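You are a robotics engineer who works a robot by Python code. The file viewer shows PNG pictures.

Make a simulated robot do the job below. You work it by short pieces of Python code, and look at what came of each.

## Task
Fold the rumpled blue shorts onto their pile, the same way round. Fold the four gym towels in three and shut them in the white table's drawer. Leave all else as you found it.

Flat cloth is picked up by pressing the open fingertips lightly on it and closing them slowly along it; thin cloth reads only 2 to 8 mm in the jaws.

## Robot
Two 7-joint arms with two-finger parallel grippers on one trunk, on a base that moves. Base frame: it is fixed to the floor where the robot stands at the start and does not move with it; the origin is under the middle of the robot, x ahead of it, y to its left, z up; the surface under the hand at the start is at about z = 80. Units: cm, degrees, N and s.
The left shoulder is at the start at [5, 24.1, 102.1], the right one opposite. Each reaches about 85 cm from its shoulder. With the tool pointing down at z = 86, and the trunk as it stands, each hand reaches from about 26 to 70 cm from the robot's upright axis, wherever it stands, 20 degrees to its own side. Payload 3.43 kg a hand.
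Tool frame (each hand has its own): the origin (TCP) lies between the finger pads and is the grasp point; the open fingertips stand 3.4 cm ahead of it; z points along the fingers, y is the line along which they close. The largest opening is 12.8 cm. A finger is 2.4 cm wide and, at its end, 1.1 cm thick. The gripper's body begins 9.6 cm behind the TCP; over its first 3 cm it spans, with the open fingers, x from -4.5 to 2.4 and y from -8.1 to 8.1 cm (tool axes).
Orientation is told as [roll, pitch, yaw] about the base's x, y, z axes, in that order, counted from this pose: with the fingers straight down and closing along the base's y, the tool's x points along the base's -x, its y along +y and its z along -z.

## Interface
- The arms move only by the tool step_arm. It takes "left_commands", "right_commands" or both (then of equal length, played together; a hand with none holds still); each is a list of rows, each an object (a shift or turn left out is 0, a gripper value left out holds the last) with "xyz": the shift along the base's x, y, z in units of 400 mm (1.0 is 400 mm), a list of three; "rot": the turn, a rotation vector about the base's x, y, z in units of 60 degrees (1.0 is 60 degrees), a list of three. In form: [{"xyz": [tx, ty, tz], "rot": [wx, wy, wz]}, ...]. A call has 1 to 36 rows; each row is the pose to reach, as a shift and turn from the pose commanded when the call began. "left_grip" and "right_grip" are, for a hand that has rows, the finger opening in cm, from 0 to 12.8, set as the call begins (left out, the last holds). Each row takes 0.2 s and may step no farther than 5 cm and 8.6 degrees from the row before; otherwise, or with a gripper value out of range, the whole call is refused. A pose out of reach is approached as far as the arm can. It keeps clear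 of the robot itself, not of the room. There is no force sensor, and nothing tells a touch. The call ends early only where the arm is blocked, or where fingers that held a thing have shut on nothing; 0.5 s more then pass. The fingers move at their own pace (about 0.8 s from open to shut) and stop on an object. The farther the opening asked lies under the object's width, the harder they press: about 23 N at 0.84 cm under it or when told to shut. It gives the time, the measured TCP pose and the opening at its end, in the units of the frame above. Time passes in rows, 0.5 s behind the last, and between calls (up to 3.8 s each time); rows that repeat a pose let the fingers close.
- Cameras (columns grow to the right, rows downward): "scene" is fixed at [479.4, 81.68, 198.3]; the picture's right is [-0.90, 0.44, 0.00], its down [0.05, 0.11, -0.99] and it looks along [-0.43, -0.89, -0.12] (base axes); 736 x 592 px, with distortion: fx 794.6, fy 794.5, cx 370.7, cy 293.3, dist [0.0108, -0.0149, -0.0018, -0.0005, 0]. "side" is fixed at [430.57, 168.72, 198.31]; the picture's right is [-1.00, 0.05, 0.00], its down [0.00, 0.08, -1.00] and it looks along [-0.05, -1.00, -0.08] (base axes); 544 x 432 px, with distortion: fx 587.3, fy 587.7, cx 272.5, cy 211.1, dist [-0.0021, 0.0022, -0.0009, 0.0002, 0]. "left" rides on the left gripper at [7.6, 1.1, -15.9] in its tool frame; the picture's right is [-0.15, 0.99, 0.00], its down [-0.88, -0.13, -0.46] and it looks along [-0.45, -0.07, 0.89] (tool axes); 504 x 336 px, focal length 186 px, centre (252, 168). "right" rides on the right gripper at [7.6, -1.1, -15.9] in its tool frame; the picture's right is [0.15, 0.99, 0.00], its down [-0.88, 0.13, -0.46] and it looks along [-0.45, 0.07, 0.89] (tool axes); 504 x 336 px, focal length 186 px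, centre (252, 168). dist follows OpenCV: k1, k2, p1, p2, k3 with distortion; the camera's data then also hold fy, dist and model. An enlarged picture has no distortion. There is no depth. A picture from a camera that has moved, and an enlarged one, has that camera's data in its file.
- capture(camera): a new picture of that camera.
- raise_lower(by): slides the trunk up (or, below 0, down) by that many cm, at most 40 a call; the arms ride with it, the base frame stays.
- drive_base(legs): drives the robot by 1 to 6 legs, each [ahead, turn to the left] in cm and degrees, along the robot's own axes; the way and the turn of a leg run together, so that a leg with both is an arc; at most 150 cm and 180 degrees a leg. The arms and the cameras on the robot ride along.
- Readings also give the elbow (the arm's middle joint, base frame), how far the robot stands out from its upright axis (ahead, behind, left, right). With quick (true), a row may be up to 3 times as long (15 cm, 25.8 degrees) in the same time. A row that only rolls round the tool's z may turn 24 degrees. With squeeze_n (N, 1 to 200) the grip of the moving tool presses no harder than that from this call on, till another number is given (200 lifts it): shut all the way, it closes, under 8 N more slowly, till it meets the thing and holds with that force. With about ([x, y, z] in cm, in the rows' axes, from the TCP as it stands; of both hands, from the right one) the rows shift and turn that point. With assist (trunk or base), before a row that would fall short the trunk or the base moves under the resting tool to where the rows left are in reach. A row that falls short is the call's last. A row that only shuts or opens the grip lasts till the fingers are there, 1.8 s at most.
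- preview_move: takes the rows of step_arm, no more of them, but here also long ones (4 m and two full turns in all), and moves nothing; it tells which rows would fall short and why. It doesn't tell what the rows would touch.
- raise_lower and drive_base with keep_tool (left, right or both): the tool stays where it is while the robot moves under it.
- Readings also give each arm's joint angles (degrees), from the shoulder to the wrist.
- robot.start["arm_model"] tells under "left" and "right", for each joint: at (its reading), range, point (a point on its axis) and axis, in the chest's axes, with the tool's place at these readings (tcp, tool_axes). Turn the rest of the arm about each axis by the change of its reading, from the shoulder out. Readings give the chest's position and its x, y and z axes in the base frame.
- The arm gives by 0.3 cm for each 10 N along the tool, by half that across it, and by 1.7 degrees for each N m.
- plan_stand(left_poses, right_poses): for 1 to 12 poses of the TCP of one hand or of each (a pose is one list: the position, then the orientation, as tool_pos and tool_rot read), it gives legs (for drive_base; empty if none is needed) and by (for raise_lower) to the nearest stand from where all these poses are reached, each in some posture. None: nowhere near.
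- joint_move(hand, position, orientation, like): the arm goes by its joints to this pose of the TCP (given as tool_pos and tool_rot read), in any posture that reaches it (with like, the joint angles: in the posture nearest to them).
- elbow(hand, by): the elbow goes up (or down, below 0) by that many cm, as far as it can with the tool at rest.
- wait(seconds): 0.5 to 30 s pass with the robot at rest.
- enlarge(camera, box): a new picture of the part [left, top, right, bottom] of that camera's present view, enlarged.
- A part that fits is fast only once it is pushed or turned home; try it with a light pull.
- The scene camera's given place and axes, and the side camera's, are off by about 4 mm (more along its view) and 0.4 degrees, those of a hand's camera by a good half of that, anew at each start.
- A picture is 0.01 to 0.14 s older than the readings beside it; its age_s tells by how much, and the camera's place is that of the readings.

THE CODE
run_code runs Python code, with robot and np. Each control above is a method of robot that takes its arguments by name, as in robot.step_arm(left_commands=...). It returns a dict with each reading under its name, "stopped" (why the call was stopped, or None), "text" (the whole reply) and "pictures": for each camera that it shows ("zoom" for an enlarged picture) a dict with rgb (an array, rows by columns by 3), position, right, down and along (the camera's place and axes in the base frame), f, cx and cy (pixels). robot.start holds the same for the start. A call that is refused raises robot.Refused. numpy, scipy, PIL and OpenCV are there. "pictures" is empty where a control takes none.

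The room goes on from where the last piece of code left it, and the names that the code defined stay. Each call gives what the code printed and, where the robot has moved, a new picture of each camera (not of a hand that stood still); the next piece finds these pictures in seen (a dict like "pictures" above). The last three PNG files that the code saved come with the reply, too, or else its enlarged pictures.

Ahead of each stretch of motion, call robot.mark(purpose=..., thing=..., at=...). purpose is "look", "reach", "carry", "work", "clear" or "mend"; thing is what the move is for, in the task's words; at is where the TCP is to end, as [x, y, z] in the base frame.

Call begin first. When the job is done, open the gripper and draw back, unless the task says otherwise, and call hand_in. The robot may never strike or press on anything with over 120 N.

Request:
begin()

```text
The code runs in /workdir/runs/start0.
t: 0.0
left_tool_pos: [33.97, 40.61, 84.74]
left_tool_rot: [0.1, 0.1, 0.0]
left_width: 12.81
left_joint angles: [-2.0, 103.4, 6.5, 120.1, 103.7, -87.2, 30.7]
left_elbow: [7.2, 54.2, 109.4]
right_tool_pos: [43.77, 4.69, 85.83]
right_tool_rot: [0.0, 0.0, 0.0]
right_width: 12.81
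right_joint angles: [94.1, 3.3, -81.7, 81.4, -87.1, 99.0, -101.4]
right_elbow: [35.99, -23.9, 104.6]
trunk travel left (down, up): [-19.2, 20.9]
robot x, y, heading: [0.09, 0.05, -0.2]
stands out: [48.0, 28.0, 61.0, 30.0]
chest position: [-0.0, 0.0, 102.07]
chest axes: [[1.0, 0.0, 0.0], [0.0, 1.0, 0.0], [0.0, 0.0, 1.0]]
at 0 s; pictures: scene, right, left, side
```

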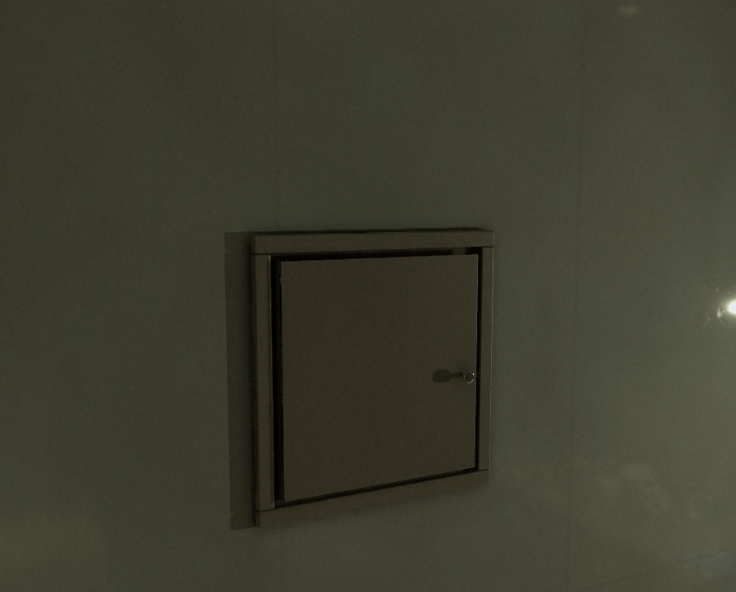

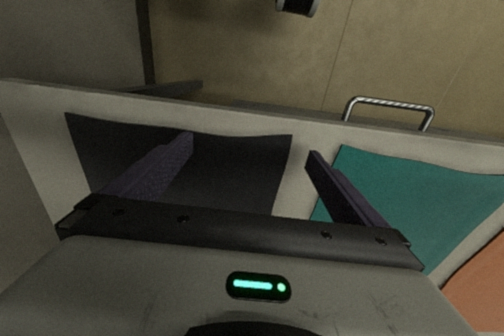

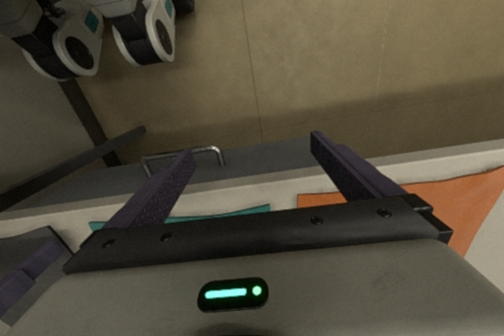

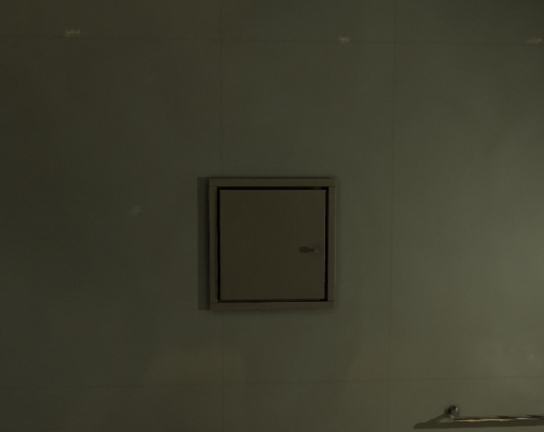

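```python
import json
s=robot.start
for k,v in s.items():
    if k=='pictures':
        for c,p in v.items():
            print(c,{kk:(vv if kk!='rgb' else vv.shape) for kk,vv in p.items()})
    else: print(k,v)
print([m for m in dir(robot) if not m.startswith('_')])
from PIL import Image
for c in ['left','right']:
    Image.fromarray(s['pictures'][c]['rgb']).resize((1512,1008),Image.LANCZOS).save(f'{c}0.png')
```

```text
stopped None
text t: 0.0
left_tool_pos: [33.97, 40.61, 84.74]
left_tool_rot: [0.1, 0.1, 0.0]
left_width: 12.81
left_joint angles: [-2.0, 103.4, 6.5, 120.1, 103.7, -87.2, 30.7]
left_elbow: [7.2, 54.2, 109.4]
right_tool_pos: [43.77, 4.69, 85.83]
right_tool_rot: [0.0, 0.0, 0.0]
right_width: 12.81
right_joint angles: [94.1, 3.3, -81.7, 81.4, -87.1, 99.0, -101.4]
right_elbow: [35.99, -23.9, 104.6]
trunk travel left (down, up): [-19.2, 20.9]
robot x, y, heading: [0.09, 0.05, -0.2]
stands out: [48.0, 28.0, 61.0, 30.0]
chest position: [-0.0, 0.0, 102.07]
chest axes: [[1.0, 0.0, 0.0], [0.0, 1.0, 0.0], [0.0, 0.0, 1.0]]
t 0.0
left_tool_pos [33.97, 40.61, 84.74]
left_tool_rot [0.1, 0.1, 0.0]
left_width 12.81
left_joint angles [-2.0, 103.4, 6.5, 120.1, 103.7, -87.2, 30.7]
left_elbow [7.2, 54.2, 109.4]
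right_tool_pos [43.77, 4.69, 85.83]
right_tool_rot [0.0, 0.0, 0.0]
right_width 12.81
right_joint angles [94.1, 3.3, -81.7, 81.4, -87.1, 99.0, -101.4]
right_elbow [35.99, -23.9, 104.6]
trunk travel left (down, up) [-19.2, 20.9]
robot x, y, heading [0.09, 0.05, -0.2]
stands out [48.0, 28.0, 61.0, 30.0]
chest position [-0.0, 0.0, 102.07]
chest axes [[1.0, 0.0, 0.0], [0.0, 1.0, 0.0], [0.0, 0.0, 1.0]]
scene {'position': array([479.4 ,  81.68, 198.3 ]), 'right': array([-0.9   ,  0.4359,  0.    ]), 'down': array([ 0.0512,  0.1056, -0.9931]), 'along': array([-0.4328, -0.8938, -0.1174]), 'f': 794.6, 'cx': 370.7, 'cy': 293.3, 'fy': 794.5, 'dist': array([ 0.0108, -0.0149, -0.0018, -0.0005,  0.    ]), 'model': 'radial', 'age_s': 0.109, 'rgb': (592, 736, 3)}
right {'position': array([ 36.16,   3.51, 101.76]), 'right': array([-0.1455,  0.9894,  0.0026]), 'down': array([0.8811, 0.1284, 0.4552]), 'along': array([ 0.45  ,  0.0685, -0.8904]), 'f': 186.4, 'cx': 252.0, 'cy': 168.0, 'age_s': 0.026, 'rgb': (336, 504, 3)}
left {'position': array([ 26.41,  41.71, 100.57]), 'right': array([0.1473, 0.9891, 0.0031]), 'down': array([ 0.8815, -0.1327,  0.4532]), 'along': array([ 0.4486, -0.064 , -0.8914]), 'f': 186.4, 'cx': 252.0, 'cy': 168.0, 'age_s': 0.016, 'rgb': (336, 504, 3)}
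side {'position': array([430.57, 168.72, 198.31]), 'right': array([-0.999 ,  0.0458,  0.    ]), 'down': array([ 0.0037,  0.0801, -0.9968]), 'along': array([-0.0456, -0.9957, -0.0802]), 'f': 587.3, 'cx': 272.5, 'cy': 211.1, 'fy': 587.7, 'dist': array([-0.0021,  0.0022, -0.0009,  0.0002,  0.    ]), 'model': 'radial', 'age_s': 0.076, 'rgb': (432, 544, 3)}
arm_model {'left': {'at': [-1.98, 103.36, 6.48, 120.09, 103.74, -87.23, 30.72], 'range': [[-66.0, 170.0], [-23.0, 147.0], [-147.0, 147.0], [2.0, 144.0], [-164.0, 164.0], [-115.0, 115.0], [-172.0, 172.0]], 'point': [[5.0, 17.68, 0.0], [5.0, 24.12, 0.0], [5.07, 33.16, 2.15], [7.24, 54.22, 7.31], [16.5, 50.98, 7.3], [34.01, 40.57, 6.27], [34.0, 40.58, 0.77]], 'axis': [[0.0, -1.0, 0.0], [0.9994, 0.0, -0.0345], [-0.008, -0.9729, -0.2309], [0.0795, 0.2296, -0.97], [-0.8585, 0.5104, 0.0505], [-0.5111, -0.8595, -0.0005], [0.0016, -0.0015, 1.0]], 'slides': [False, False, False, False, False, False, False], 'tcp': [33.97, 40.61, -17.33], 'tool_axes': [[-1.0, 0.0003, 0.0016], [0.0003, 1.0, 0.0015], [-0.0016, 0.0015, -1.0]]}, 'right': {'at': [94.14, 3.34, -81.68, 81.39, -87.12, 99.05, -101.39], 'range': [[-66.0, 170.0], [-23.0, 147.0], [-147.0, 147.0], [2.0, 144.0], [-164.0, 164.0], [-115.0, 115.0], [-172.0, 172.0]], 'point': [[5.0, -17.67, 0.0], [5.0, -24.11, 0.0], [14.26, -24.66, 0.67], [35.96, -23.95, 2.53], [39.79, -15.07, 4.14], [43.78, 4.68, 7.36], [43.78, 4.68, 1.86]], 'axis': [[0.0, -1.0, 0.0], [0.0722, 0.0, -0.9974], [0.9957, -0.0583, 0.0721], [-0.0799, -0.1445, 0.9863], [0.1956, 0.9679, 0.1576], [-0.9802, 0.198, 0.0005], [-0.0004, 0.0005, -1.0]], 'slides': [False, False, False, False, False, False, False], 'tcp': [43.77, 4.69, -16.24], 'tool_axes': [[-1.0, 0.0004, 0.0004], [0.0004, 1.0, 0.0005], [-0.0004, 0.0005, -1.0]]}}
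['Refused', 'start']
at 0 s; pictures: left0.png, right0.png
```

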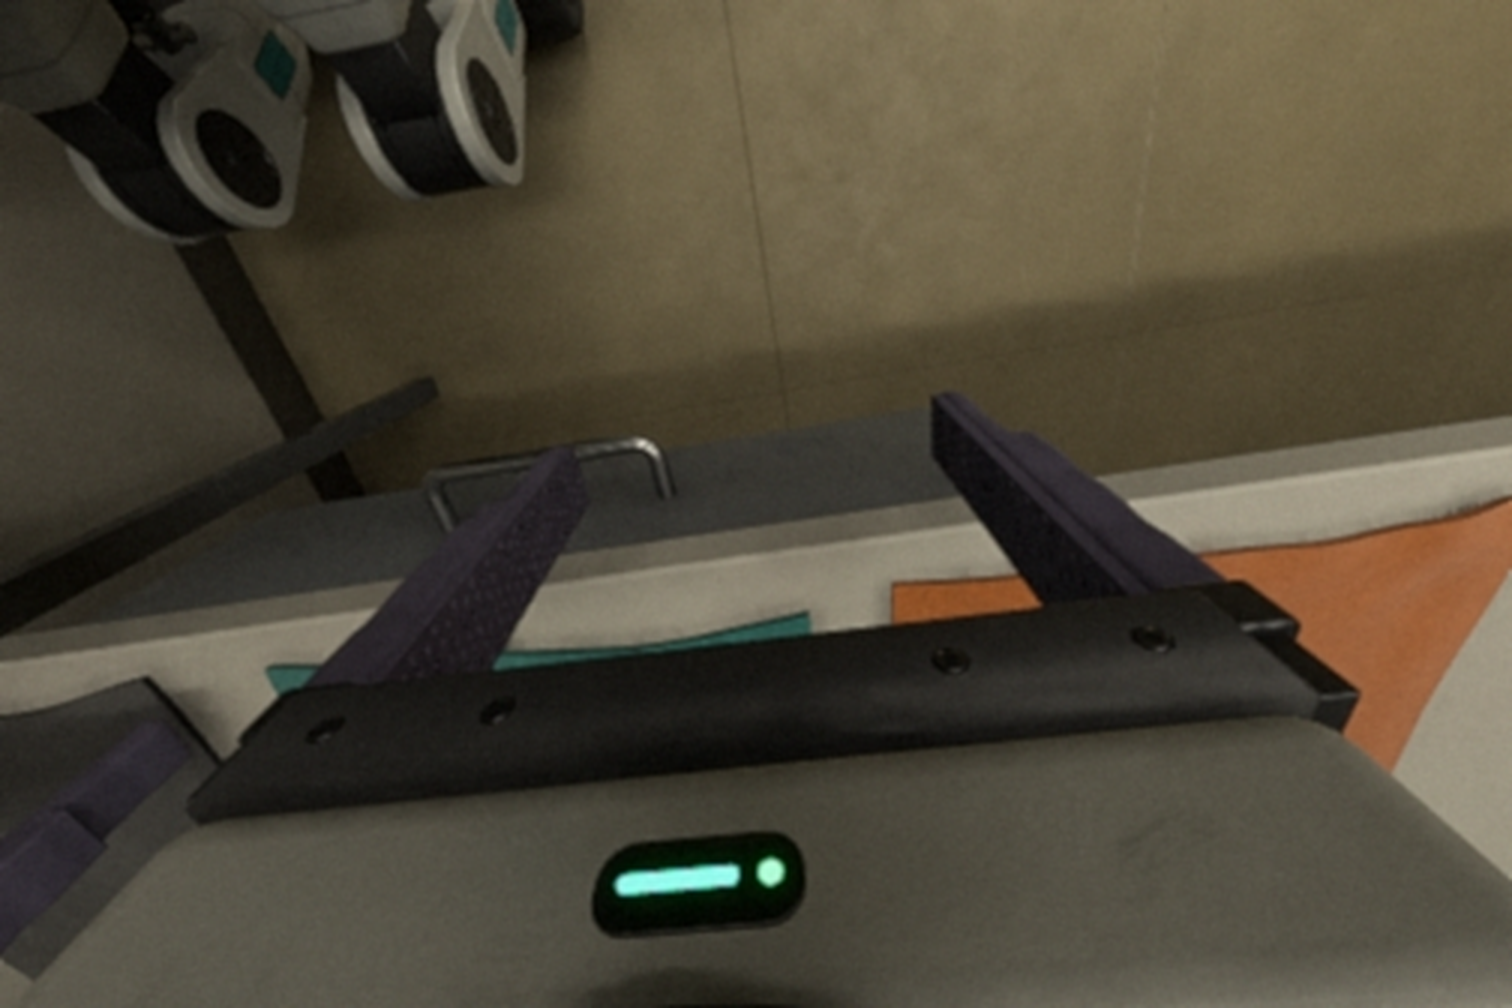

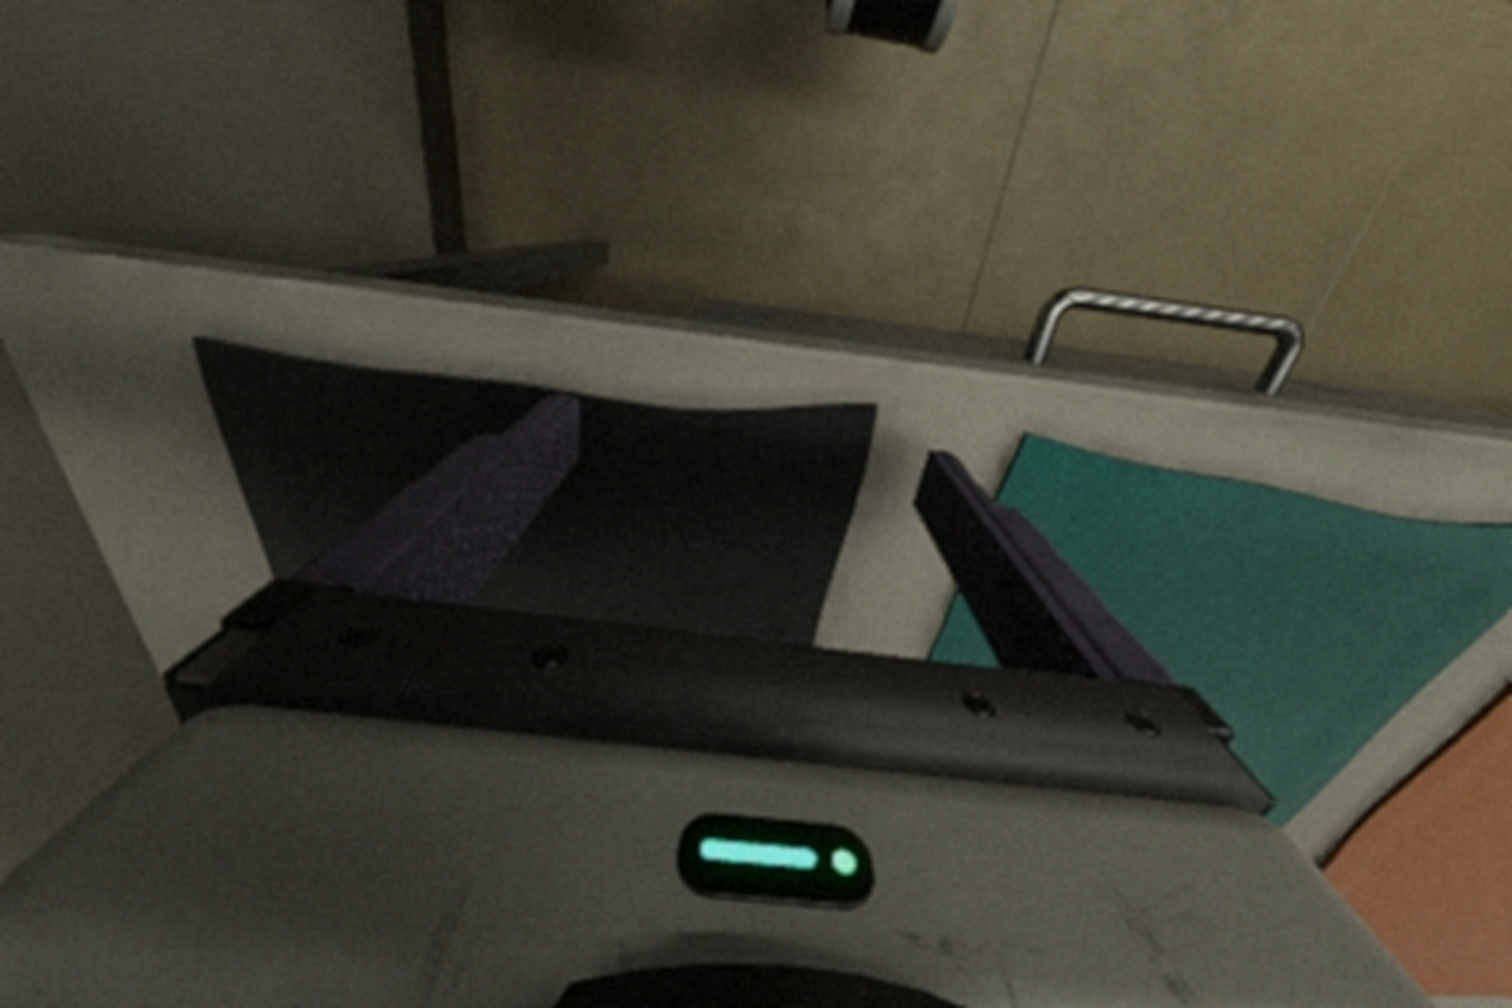

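```python
import numpy as np, cv2
from scipy.spatial.transform import Rotation as Rot, Slerp
from PIL import Image, ImageDraw
np.set_printoptions(precision=2,suppress=True,linewidth=160)
R0=np.array([[-1,0,0],[0,1,0],[0,0,-1.]])
def Rof(rpy): return Rot.from_euler('xyz',rpy,degrees=True).as_matrix()@R0
def rpyof(R): return Rot.from_matrix(R@R0.T).as_euler('xyz',degrees=True)
def ray(p,u,v):
    d=p['along']+p['right']*(u-p['cx'])/p['f']+p['down']*(v-p['cy'])/p.get('fy',p['f'])
    return np.array(p['position'],float),d/np.linalg.norm(d)
def onz(p,u,v,z):
    o,d=ray(p,u,v); return o+d*(z-o[2])/d[2]
def onplane(p,u,v,ax,val):
    o,d=ray(p,u,v); return o+d*(val-o[ax])/d[ax]
def proj(p,X):
    X=np.asarray(X,float)-p['position']
    z=X@p['along']
    return np.stack([p['cx']+p['f']*(X@p['right'])/z,p['cy']+p.get('fy',p['f'])*(X@p['down'])/z],-1)
def tri(obs):
    A=np.zeros((3,3));b=np.zeros(3)
    for p,u,v in obs:
        o,d=ray(p,u,v);M=np.eye(3)-np.outer(d,d);A+=M;b+=M@o
    X=np.linalg.solve(A,b)
    return X,[np.linalg.norm(proj(p,X)-[u,v]).round(2) for p,u,v in obs]
P0=robot.start['pictures']
L,R=P0['left'],P0['right']
def k3(u,v): return ((u+.5)/3-.5,(v+.5)/3-.5)
print('teal corner',tri([(L,*k3(268,665)),(R,*k3(1027,433))]))
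print('black corner',tri([(L,*k3(148,679)),(R,*k3(877,404))]))
print('handle corner a',tri([(L,*k3(432,478)),(R,*k3(1068,297))]))
print('handle corner b',tri([(L,*k3(648,443)),(R,*k3(1297,327))]))
print('leg foot',tri([(L,*k3(435,388)),(R,*k3(606,252))]))
for n,(u,v) in dict(tabcorner=(0,240),edge=(1500,440),edge2=(750,345),side=(165,670),bl=(197,338),bl2=(877,404),teal=(1027,433)).items(): print(n,onz(R,*k3(u,v),80))
for n,(u,v) in dict(wall=(445,5),wall2=(465,245),foot=(606,252)).items(): print(n,onz(R,*k3(u,v),0))
for n,(u,v) in dict(teal2=(808,613),or1=(893,583),or2=(1511,497),edge=(1500,450)).items(): print(n,onz(L,*k3(u,v),80))
```

```text
teal corner (array([42.07, 15.6 , 79.97]), [np.float64(1.44), np.float64(1.71)])
black corner (array([41.92,  9.28, 79.91]), [np.float64(0.53), np.float64(0.66)])
handle corner a (array([37.26, 20.6 , 70.  ]), [np.float64(0.83), np.float64(0.96)])
handle corner b (array([36.99, 33.83, 69.86]), [np.float64(0.43), np.float64(0.48)])
leg foot (array([ 44.72, -20.47,  -0.81]), [np.float64(0.2), np.float64(0.2)])
tabcorner [ 40.66 -22.61  80.  ]
edge [39.73 35.19 80.  ]
edge2 [40.42  3.92 80.  ]
side [ 60.94 -23.47  80.  ]
bl [ 43.19 -16.81  80.  ]
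bl2 [41.97  9.28 80.  ]
teal [42.27 15.67 80.  ]
wall [ 16.05 -43.37   0.  ]
wall2 [ 46.89 -43.32   0.  ]
foot [ 44.57 -20.31   0.  ]
teal2 [42.59 41.72 80.  ]
or1 [41.51 45.64 80.  ]
or2 [41.02 70.98 80.  ]
edge [38.72 69.6  80.  ]
at 0 s; pictures: none, as the robot has not moved
```

```python
ST={'r':robot.start}
cmd={}
def sync(r,hands=('left','right')):
    ST['r']=r
    for h in hands: cmd[h]=(np.array(r[h+'_tool_pos'],float),Rof(r[h+'_tool_rot']))
sync(robot.start)
def show(r):
    for h in ('left','right'):
        print(h,r[h+'_tool_pos'],r[h+'_tool_rot'],'w',r[h+'_width'],'elb',r[h+'_elbow'],'q',r[h+'_joint angles'])
    print('t',r['t'],'base',r['robot x, y, heading'],'chest',r['chest position'],'stopped',r['stopped'])
def asR(o):
    o=np.asarray(o,float)
    return o if o.shape==(3,3) else Rof(o)
def seg_n(a,b,v,w):
    d=np.linalg.norm(b[0]-a[0]); ang=np.degrees(Rot.from_matrix(b[1]@a[1].T).magnitude())
    return max(d/v,ang/w)
def interp(a,b,t):
    rv=Rot.from_matrix(b[1]@a[1].T).as_rotvec()
    return (a[0]+(b[0]-a[0])*t,Rot.from_rotvec(rv*t).as_matrix()@a[1])
def plan(wps,v=4.5,w=8.0,start=None):
    """wps: dict hand-> list of (pos,ori[,v]) of equal length; returns dict hand->list of poses"""
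    hands=list(wps); cur={h:(start or cmd)[h] for h in hands}; out={h:[] for h in hands}
    for i in range(len(wps[hands[0]])):
        tg={};n=1
        for h in hands:
            wp=wps[h][i]
            tg[h]=(np.array(wp[0],float) if wp[0] is not None else cur[h][0],asR(wp[1]) if wp[1] is not None else cur[h][1])
            vv=wp[2] if len(wp)>2 else v
            n=max(n,int(np.ceil(seg_n(cur[h],tg[h],vv,w)-1e-6)))
        for h in hands:
            out[h]+=[interp(cur[h],tg[h],(k+1)/n) for k in range(n)]
            cur[h]=tg[h]
    return out
def torows(h,poses,base=None):
    p0,Rr=base or cmd[h]
    return [{'xyz':((p-p0)/40).tolist(),'rot':(np.degrees(Rot.from_matrix(Rm@Rr.T).as_rotvec())/60).tolist()} for p,Rm in poses]
def play(paths,grips=None,quiet=False,**kw):
    grips=grips or {}
    n=len(next(iter(paths.values()))); i=0
    nch=int(np.ceil(n/36)); sz=int(np.ceil(n/nch))
    while i<n:
        a=dict(kw)
        for h,ps in paths.items():
            a[h+'_commands']=torows(h,ps[i:i+sz])
            if h in grips and i==0: a[h+'_grip']=float(grips[h])
        r=robot.step_arm(**a); ST['r']=r
        for h,ps in paths.items(): cmd[h]=ps[min(i+sz,n)-1]
        bad=r['stopped'] is not None
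        for h in paths:
            e=np.linalg.norm(np.array(r[h+'_tool_pos'])-cmd[h][0])
            if e>1.2: print('!! off',h,round(e,2)); bad=True
        if bad:
            print(r['text']); sync(r,list(paths)); ST['bad']=True; return r
        i+=sz
    ST['bad']=False
    if not quiet: show(r)
    return r
def go(left=None,right=None,lg=None,rg=None,v=4.5,w=8.0,quiet=False,**kw):
    wps={}
    if left is not None: wps['left']=left
    if right is not None: wps['right']=right
    g={}
    if lg is not None: g['left']=lg
    if rg is not None: g['right']=rg
    return play(plan(wps,v,w),g,quiet,**kw)
def prev(left=None,right=None,v=4.5,w=8.0):
    wps={}
    if left is not None: wps['left']=left
    if right is not None: wps['right']=right
    ps=plan(wps,v,w)
    a={}
    for h,p in ps.items():
        if len(p)>36:
            idx=np.unique(np.linspace(0,len(p)-1,36).round().astype(int)); p=[p[i] for i in idx]
        a[h+'_commands']=torows(h,p)
    r=robot.preview_move(**a); print(r['text']); return r
prev(left=[([42,48,120],[0,-30,15])],right=[([45,0,116],[0,-22,0])])
```

```text
every row is in reach
at 0 s; pictures: scene, side
```

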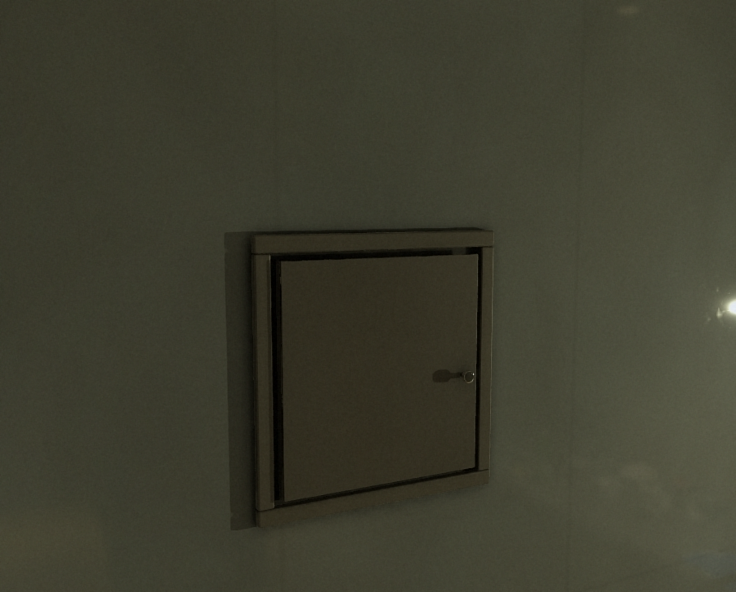

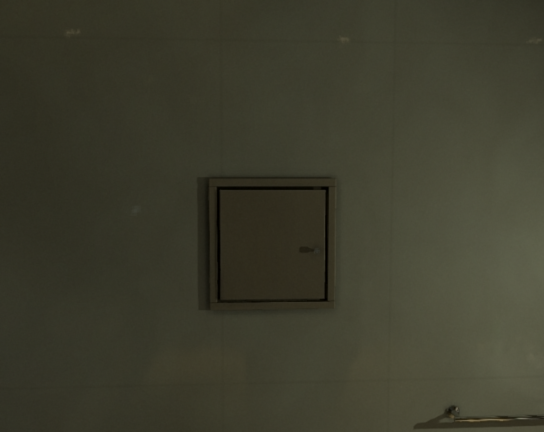

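```python
robot.mark(purpose='look',thing='gym towels and blue shorts',at=[42,48,120])
r=go(left=[([42,48,120],[0,-30,15])],right=[([45,0,116],[0,-22,0])])
def up(p,name,s=3):
    im=Image.fromarray(p['rgb']).rotate(180)
    im.resize((int(im.width*s),int(im.height*s)),Image.LANCZOS).save(name)
A={h:robot.capture(camera=h)['pictures'][h] for h in ('left','right')}
up(A['left'],'l.png');up(A['right'],'r.png')
```

```text
left [42.06, 48.02, 120.04] [-0.3, -29.8, 14.9] w 12.81 elb [6.3, 46.9, 123.1] q [1.3, 130.8, 29.4, 75.1, 118.4, -95.1, 19.1]
right [44.99, -0.04, 116.05] [0.1, -22.0, 0.1] w 12.81 elb [25.9, -25.2, 124.9] q [137.4, 5.8, -87.2, 66.3, -68.3, 104.4, -116.1]
t 2.3 base [0.09, 0.05, -0.2] chest [0.01, 0.01, 102.02] stopped None
at 2 s; pictures: scene, right, left, side, l.png, r.png
```

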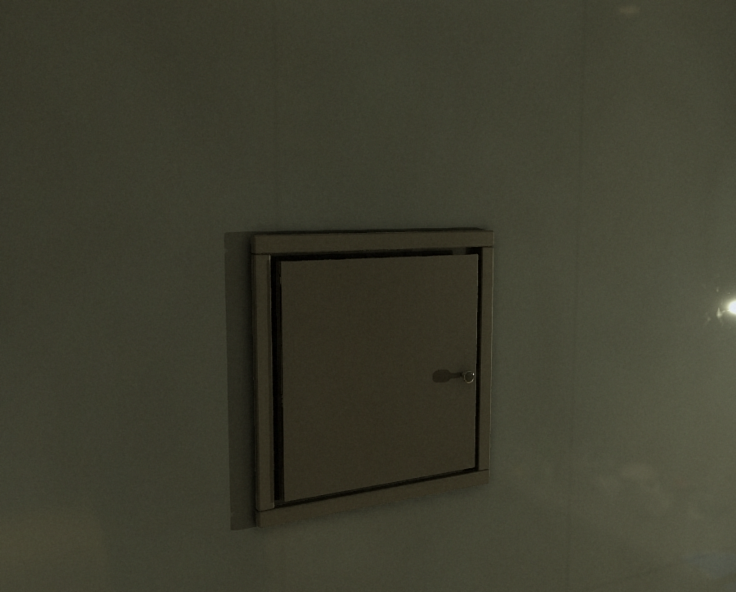

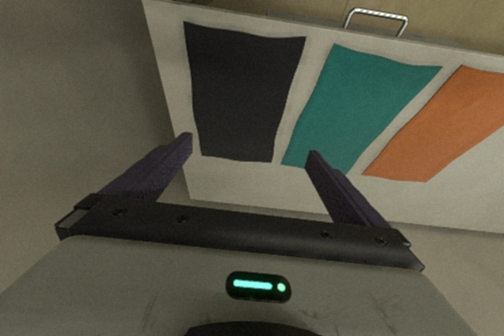

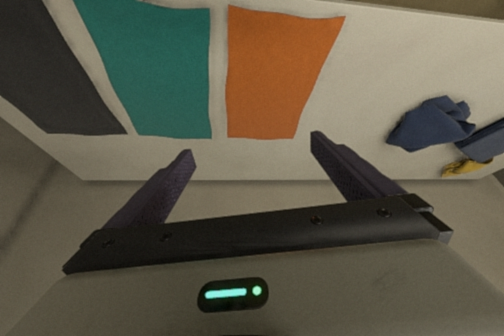

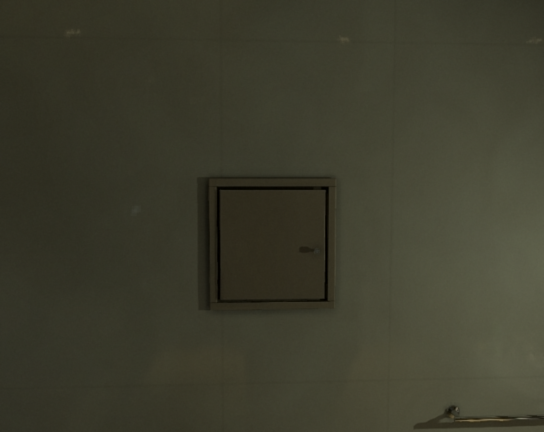

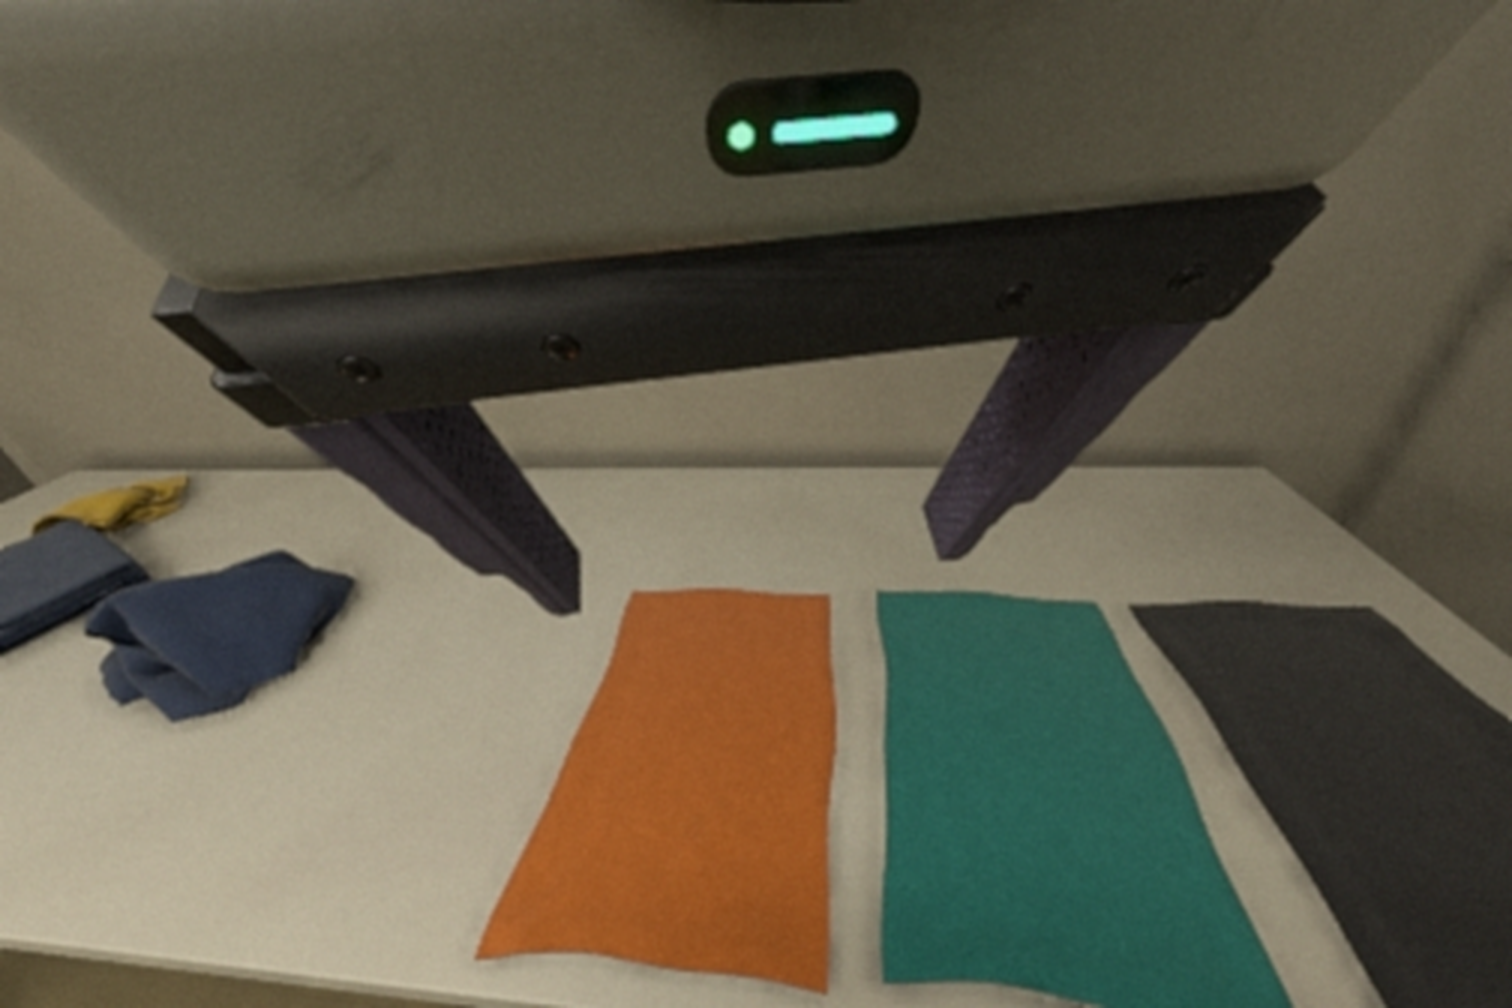

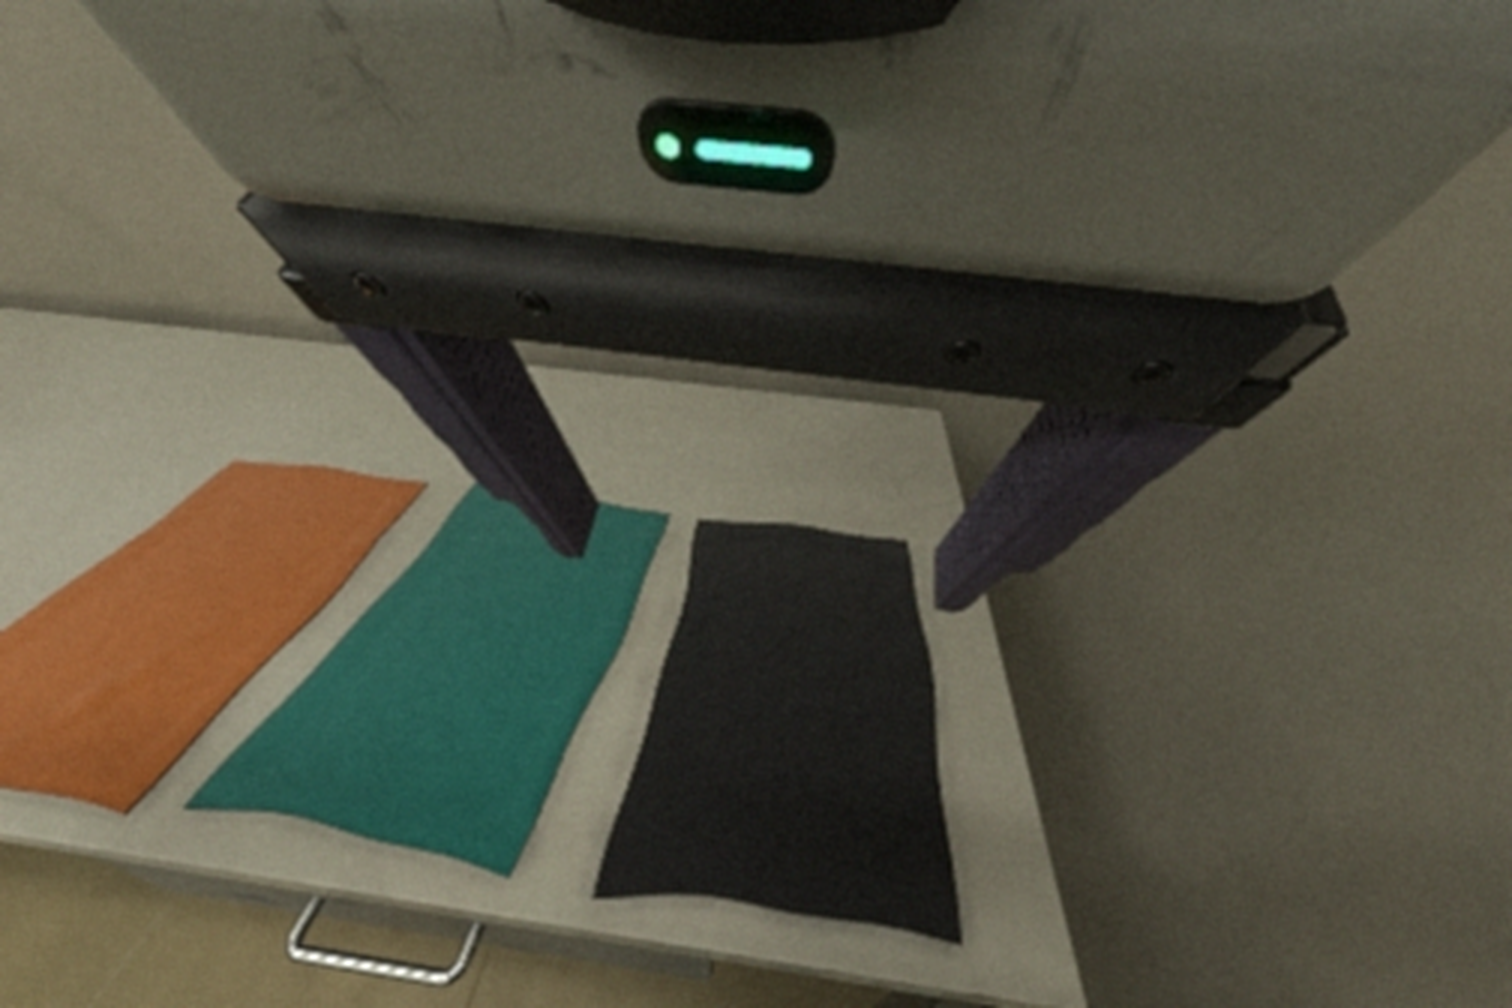

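```python
def ortho(p,x0,x1,y0,y1,z=80,s=8,grid=10):
    xs=np.arange(x1,x0,-1/s); ys=np.arange(y1,y0,-1/s)
    X,Y=np.meshgrid(xs,ys,indexing='ij')
    P=np.stack([X,Y,np.full_like(X,z)],-1)
    uv=proj(p,P).astype(np.float32)
    back=((P-p['position'])@p['along'])<=0
    uv[back]=-10
    return cv2.remap(p['rgb'],uv[...,0],uv[...,1],cv2.INTER_CUBIC)
def gridded(im,x0,x1,y0,y1,s,grid=10,gain=1.0,gamma=1.0):
    im=(255*np.clip((im/255.*gain),0,1)**gamma).astype(np.uint8)
    I=Image.fromarray(im).convert('RGBA'); O=Image.new('RGBA',I.size,(0,0,0,0)); d=ImageDraw.Draw(O)
    for x in np.arange(np.ceil(x0/grid)*grid,x1,grid):
        v=(x1-x)*s; d.line([(0,v),(I.width,v)],fill=(255,255,0,70)); d.text((2,v+1),f'x{x:.0f}',fill=(255,0,0,255))
    for y in np.arange(np.ceil(y0/grid)*grid,y1,grid):
        u=(y1-y)*s; d.line([(u,0),(u,I.height)],fill=(255,255,0,70)); d.text((u+2,2),f'y{y:.0f}',fill=(255,0,0,255))
    return Image.alpha_composite(I,O).convert('RGB')
def top(p,x0,x1,y0,y1,name,z=80,s=8,grid=10,gain=1,gamma=1):
    gridded(ortho(p,x0,x1,y0,y1,z,s),x0,x1,y0,y1,s,grid,gain,gamma).save(name)
def zoom(cam,box):
    return robot.enlarge(camera=cam,box=[int(b) for b in box])['pictures']['zoom']
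top(A['left'],30,135,-35,215,'t.png',s=6)
Z1=zoom('left',[378,85,504,190]); print({k:(v if k!='rgb' else v.shape) for k,v in Z1.items()})
up(Z1,'z.png',1.5)
top(Z1,50,135,90,215,'t2.png',s=10)
```

```text
{'position': array([ 27.74,  45.44, 129.93]), 'right': array([-0.13,  0.99,  0.07]), 'down': array([0.55, 0.01, 0.83]), 'along': array([ 0.82,  0.15, -0.55]), 'f': 596.4, 'cx': -302.4, 'cy': 265.6, 'age_s': 0.02, 'rgb': (336, 504, 3)}
at 2 s; pictures: t.png, z.png, t2.png
```

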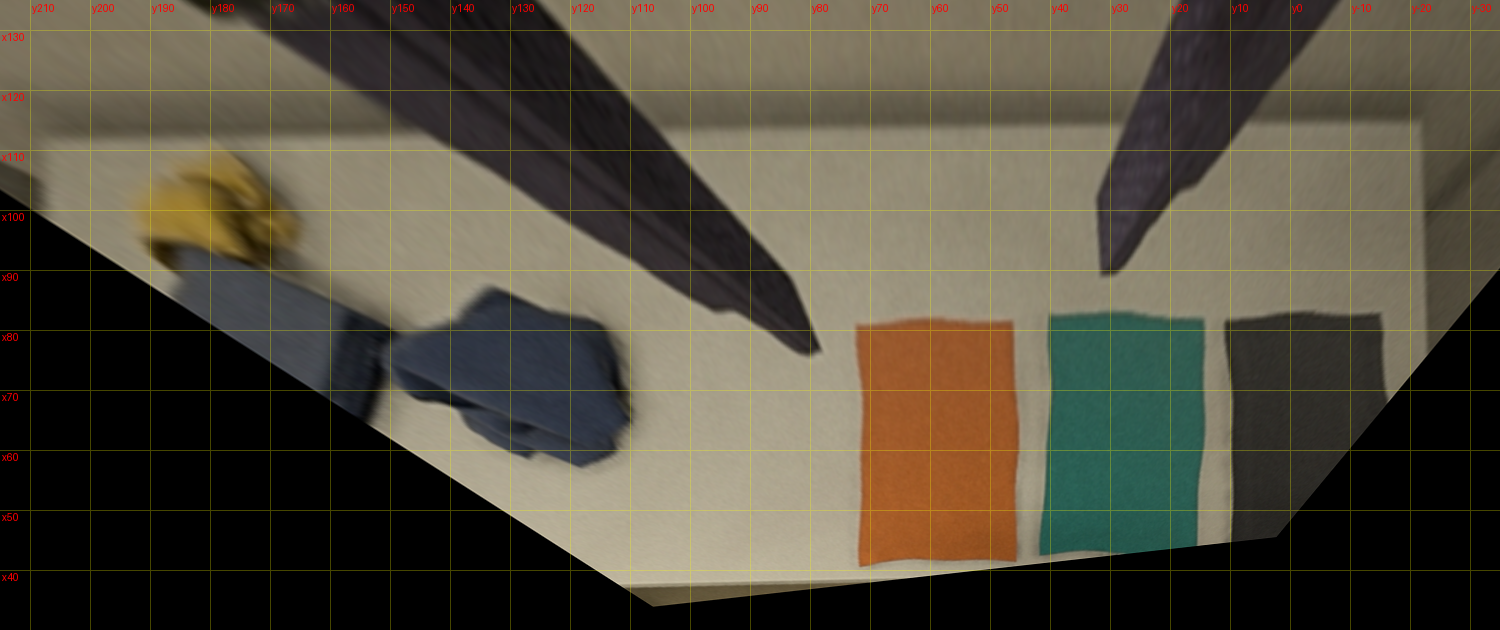

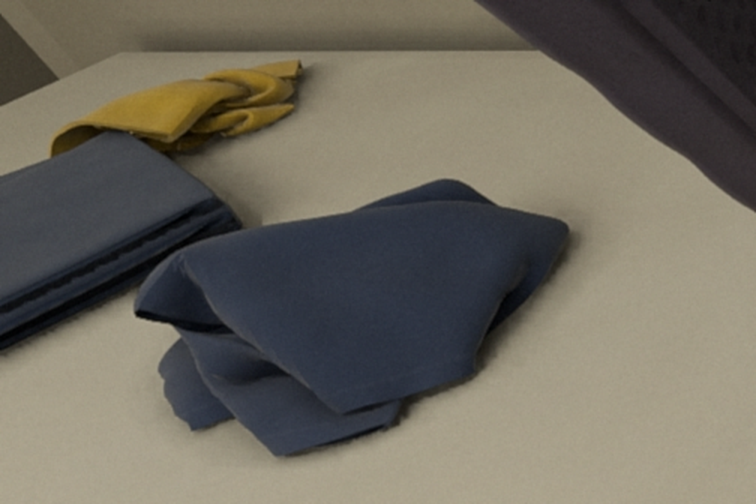

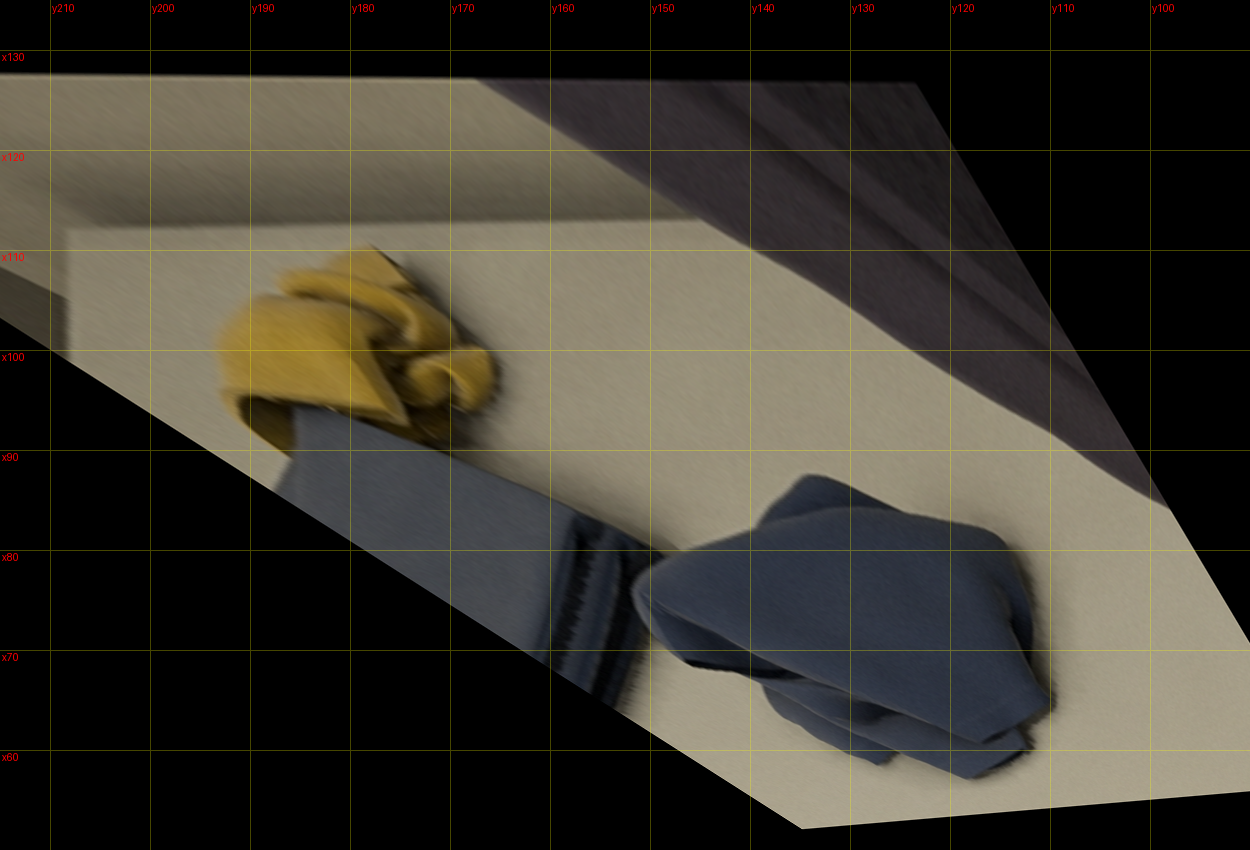

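```python
print('knee outer',tri([(L,*k3(512,182)),(R,*k3(938,50))]))
print('knee inner',tri([(L,*k3(408,192)),(R,*k3(838,34))]))
print(ST['r']['stands out'])
top(L,-40,80,-60,200,'f.png',z=0,s=5,gamma=0.7)
r=robot.plan_stand(left_poses=[[60,135,83,0,0,0],[80,135,83,0,0,0]],right_poses=[[60,100,83,0,0,0],[80,100,83,0,0,0]]);print(r['text'])
```

```text
knee outer (array([19.61, 18.28, 36.13]), [np.float64(0.76), np.float64(0.88)])
knee inner (array([19.63,  8.6 , 37.57]), [np.float64(3.17), np.float64(3.6)])
[47.0, 28.0, 56.0, 32.0]
legs: [[0.0, 78.7], [114.73, 0.0], [0.0, -78.7]]
by: 10.0
at 2 s; pictures: scene, side, f.png
```

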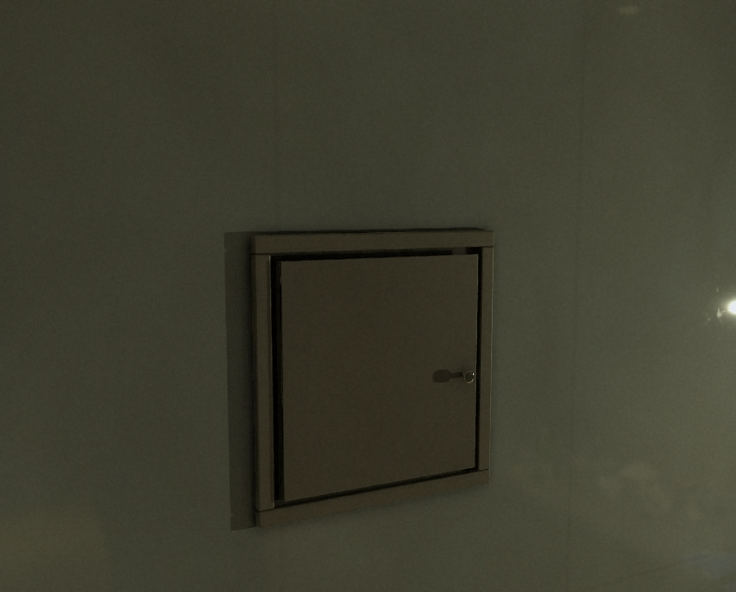

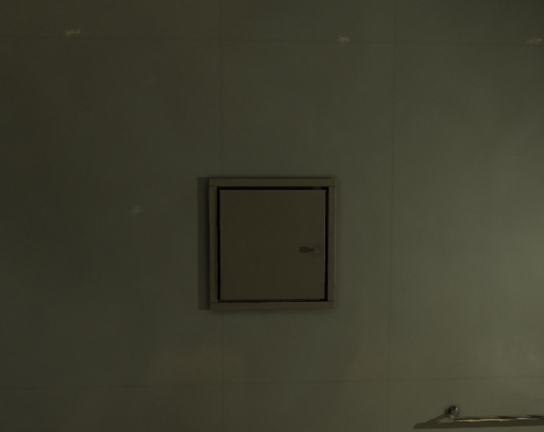

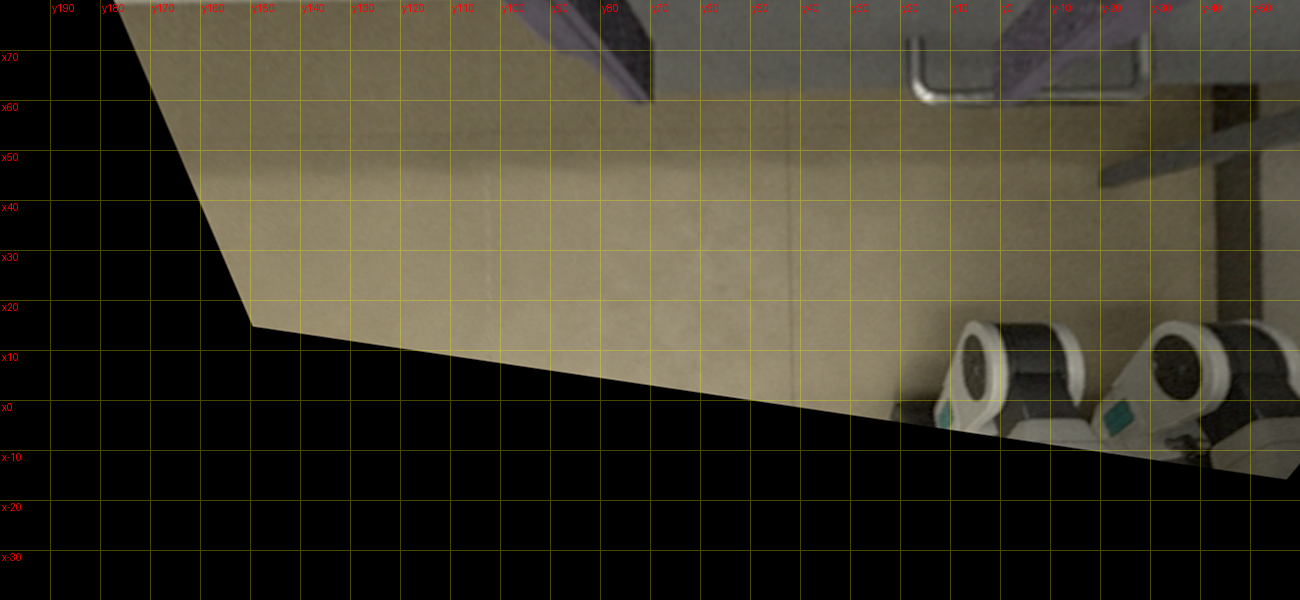

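```python
robot.mark(purpose='reach',thing='rumpled blue shorts',at=[58,125,116])
r=robot.drive_base(legs=[[0,83.5]]); sync(r); show(r); print(r['stands out'])
B={h:robot.capture(camera=h)['pictures'][h] for h in ('left','right')}
up(B['left'],'l.png');up(B['right'],'r.png')
```

```text
left [-42.65, 47.4, 119.97] [0.0, -29.9, 98.4] w 12.81 elb [-45.9, 11.7, 123.1] q [1.6, 130.8, 29.2, 75.7, 118.1, -95.0, 19.7]
right [5.34, 44.7, 116.01] [0.1, -22.1, 83.2] w 12.81 elb [28.1, 22.8, 124.9] q [137.3, 5.7, -87.2, 66.3, -68.5, 104.3, -116.0]
t 6.3 base [0.18, -0.07, 83.4] chest [0.01, 0.01, 102.02] stopped None
[47.0, 28.0, 56.0, 31.0]
at 6 s; pictures: scene, right, left, side, l.png, r.png
```

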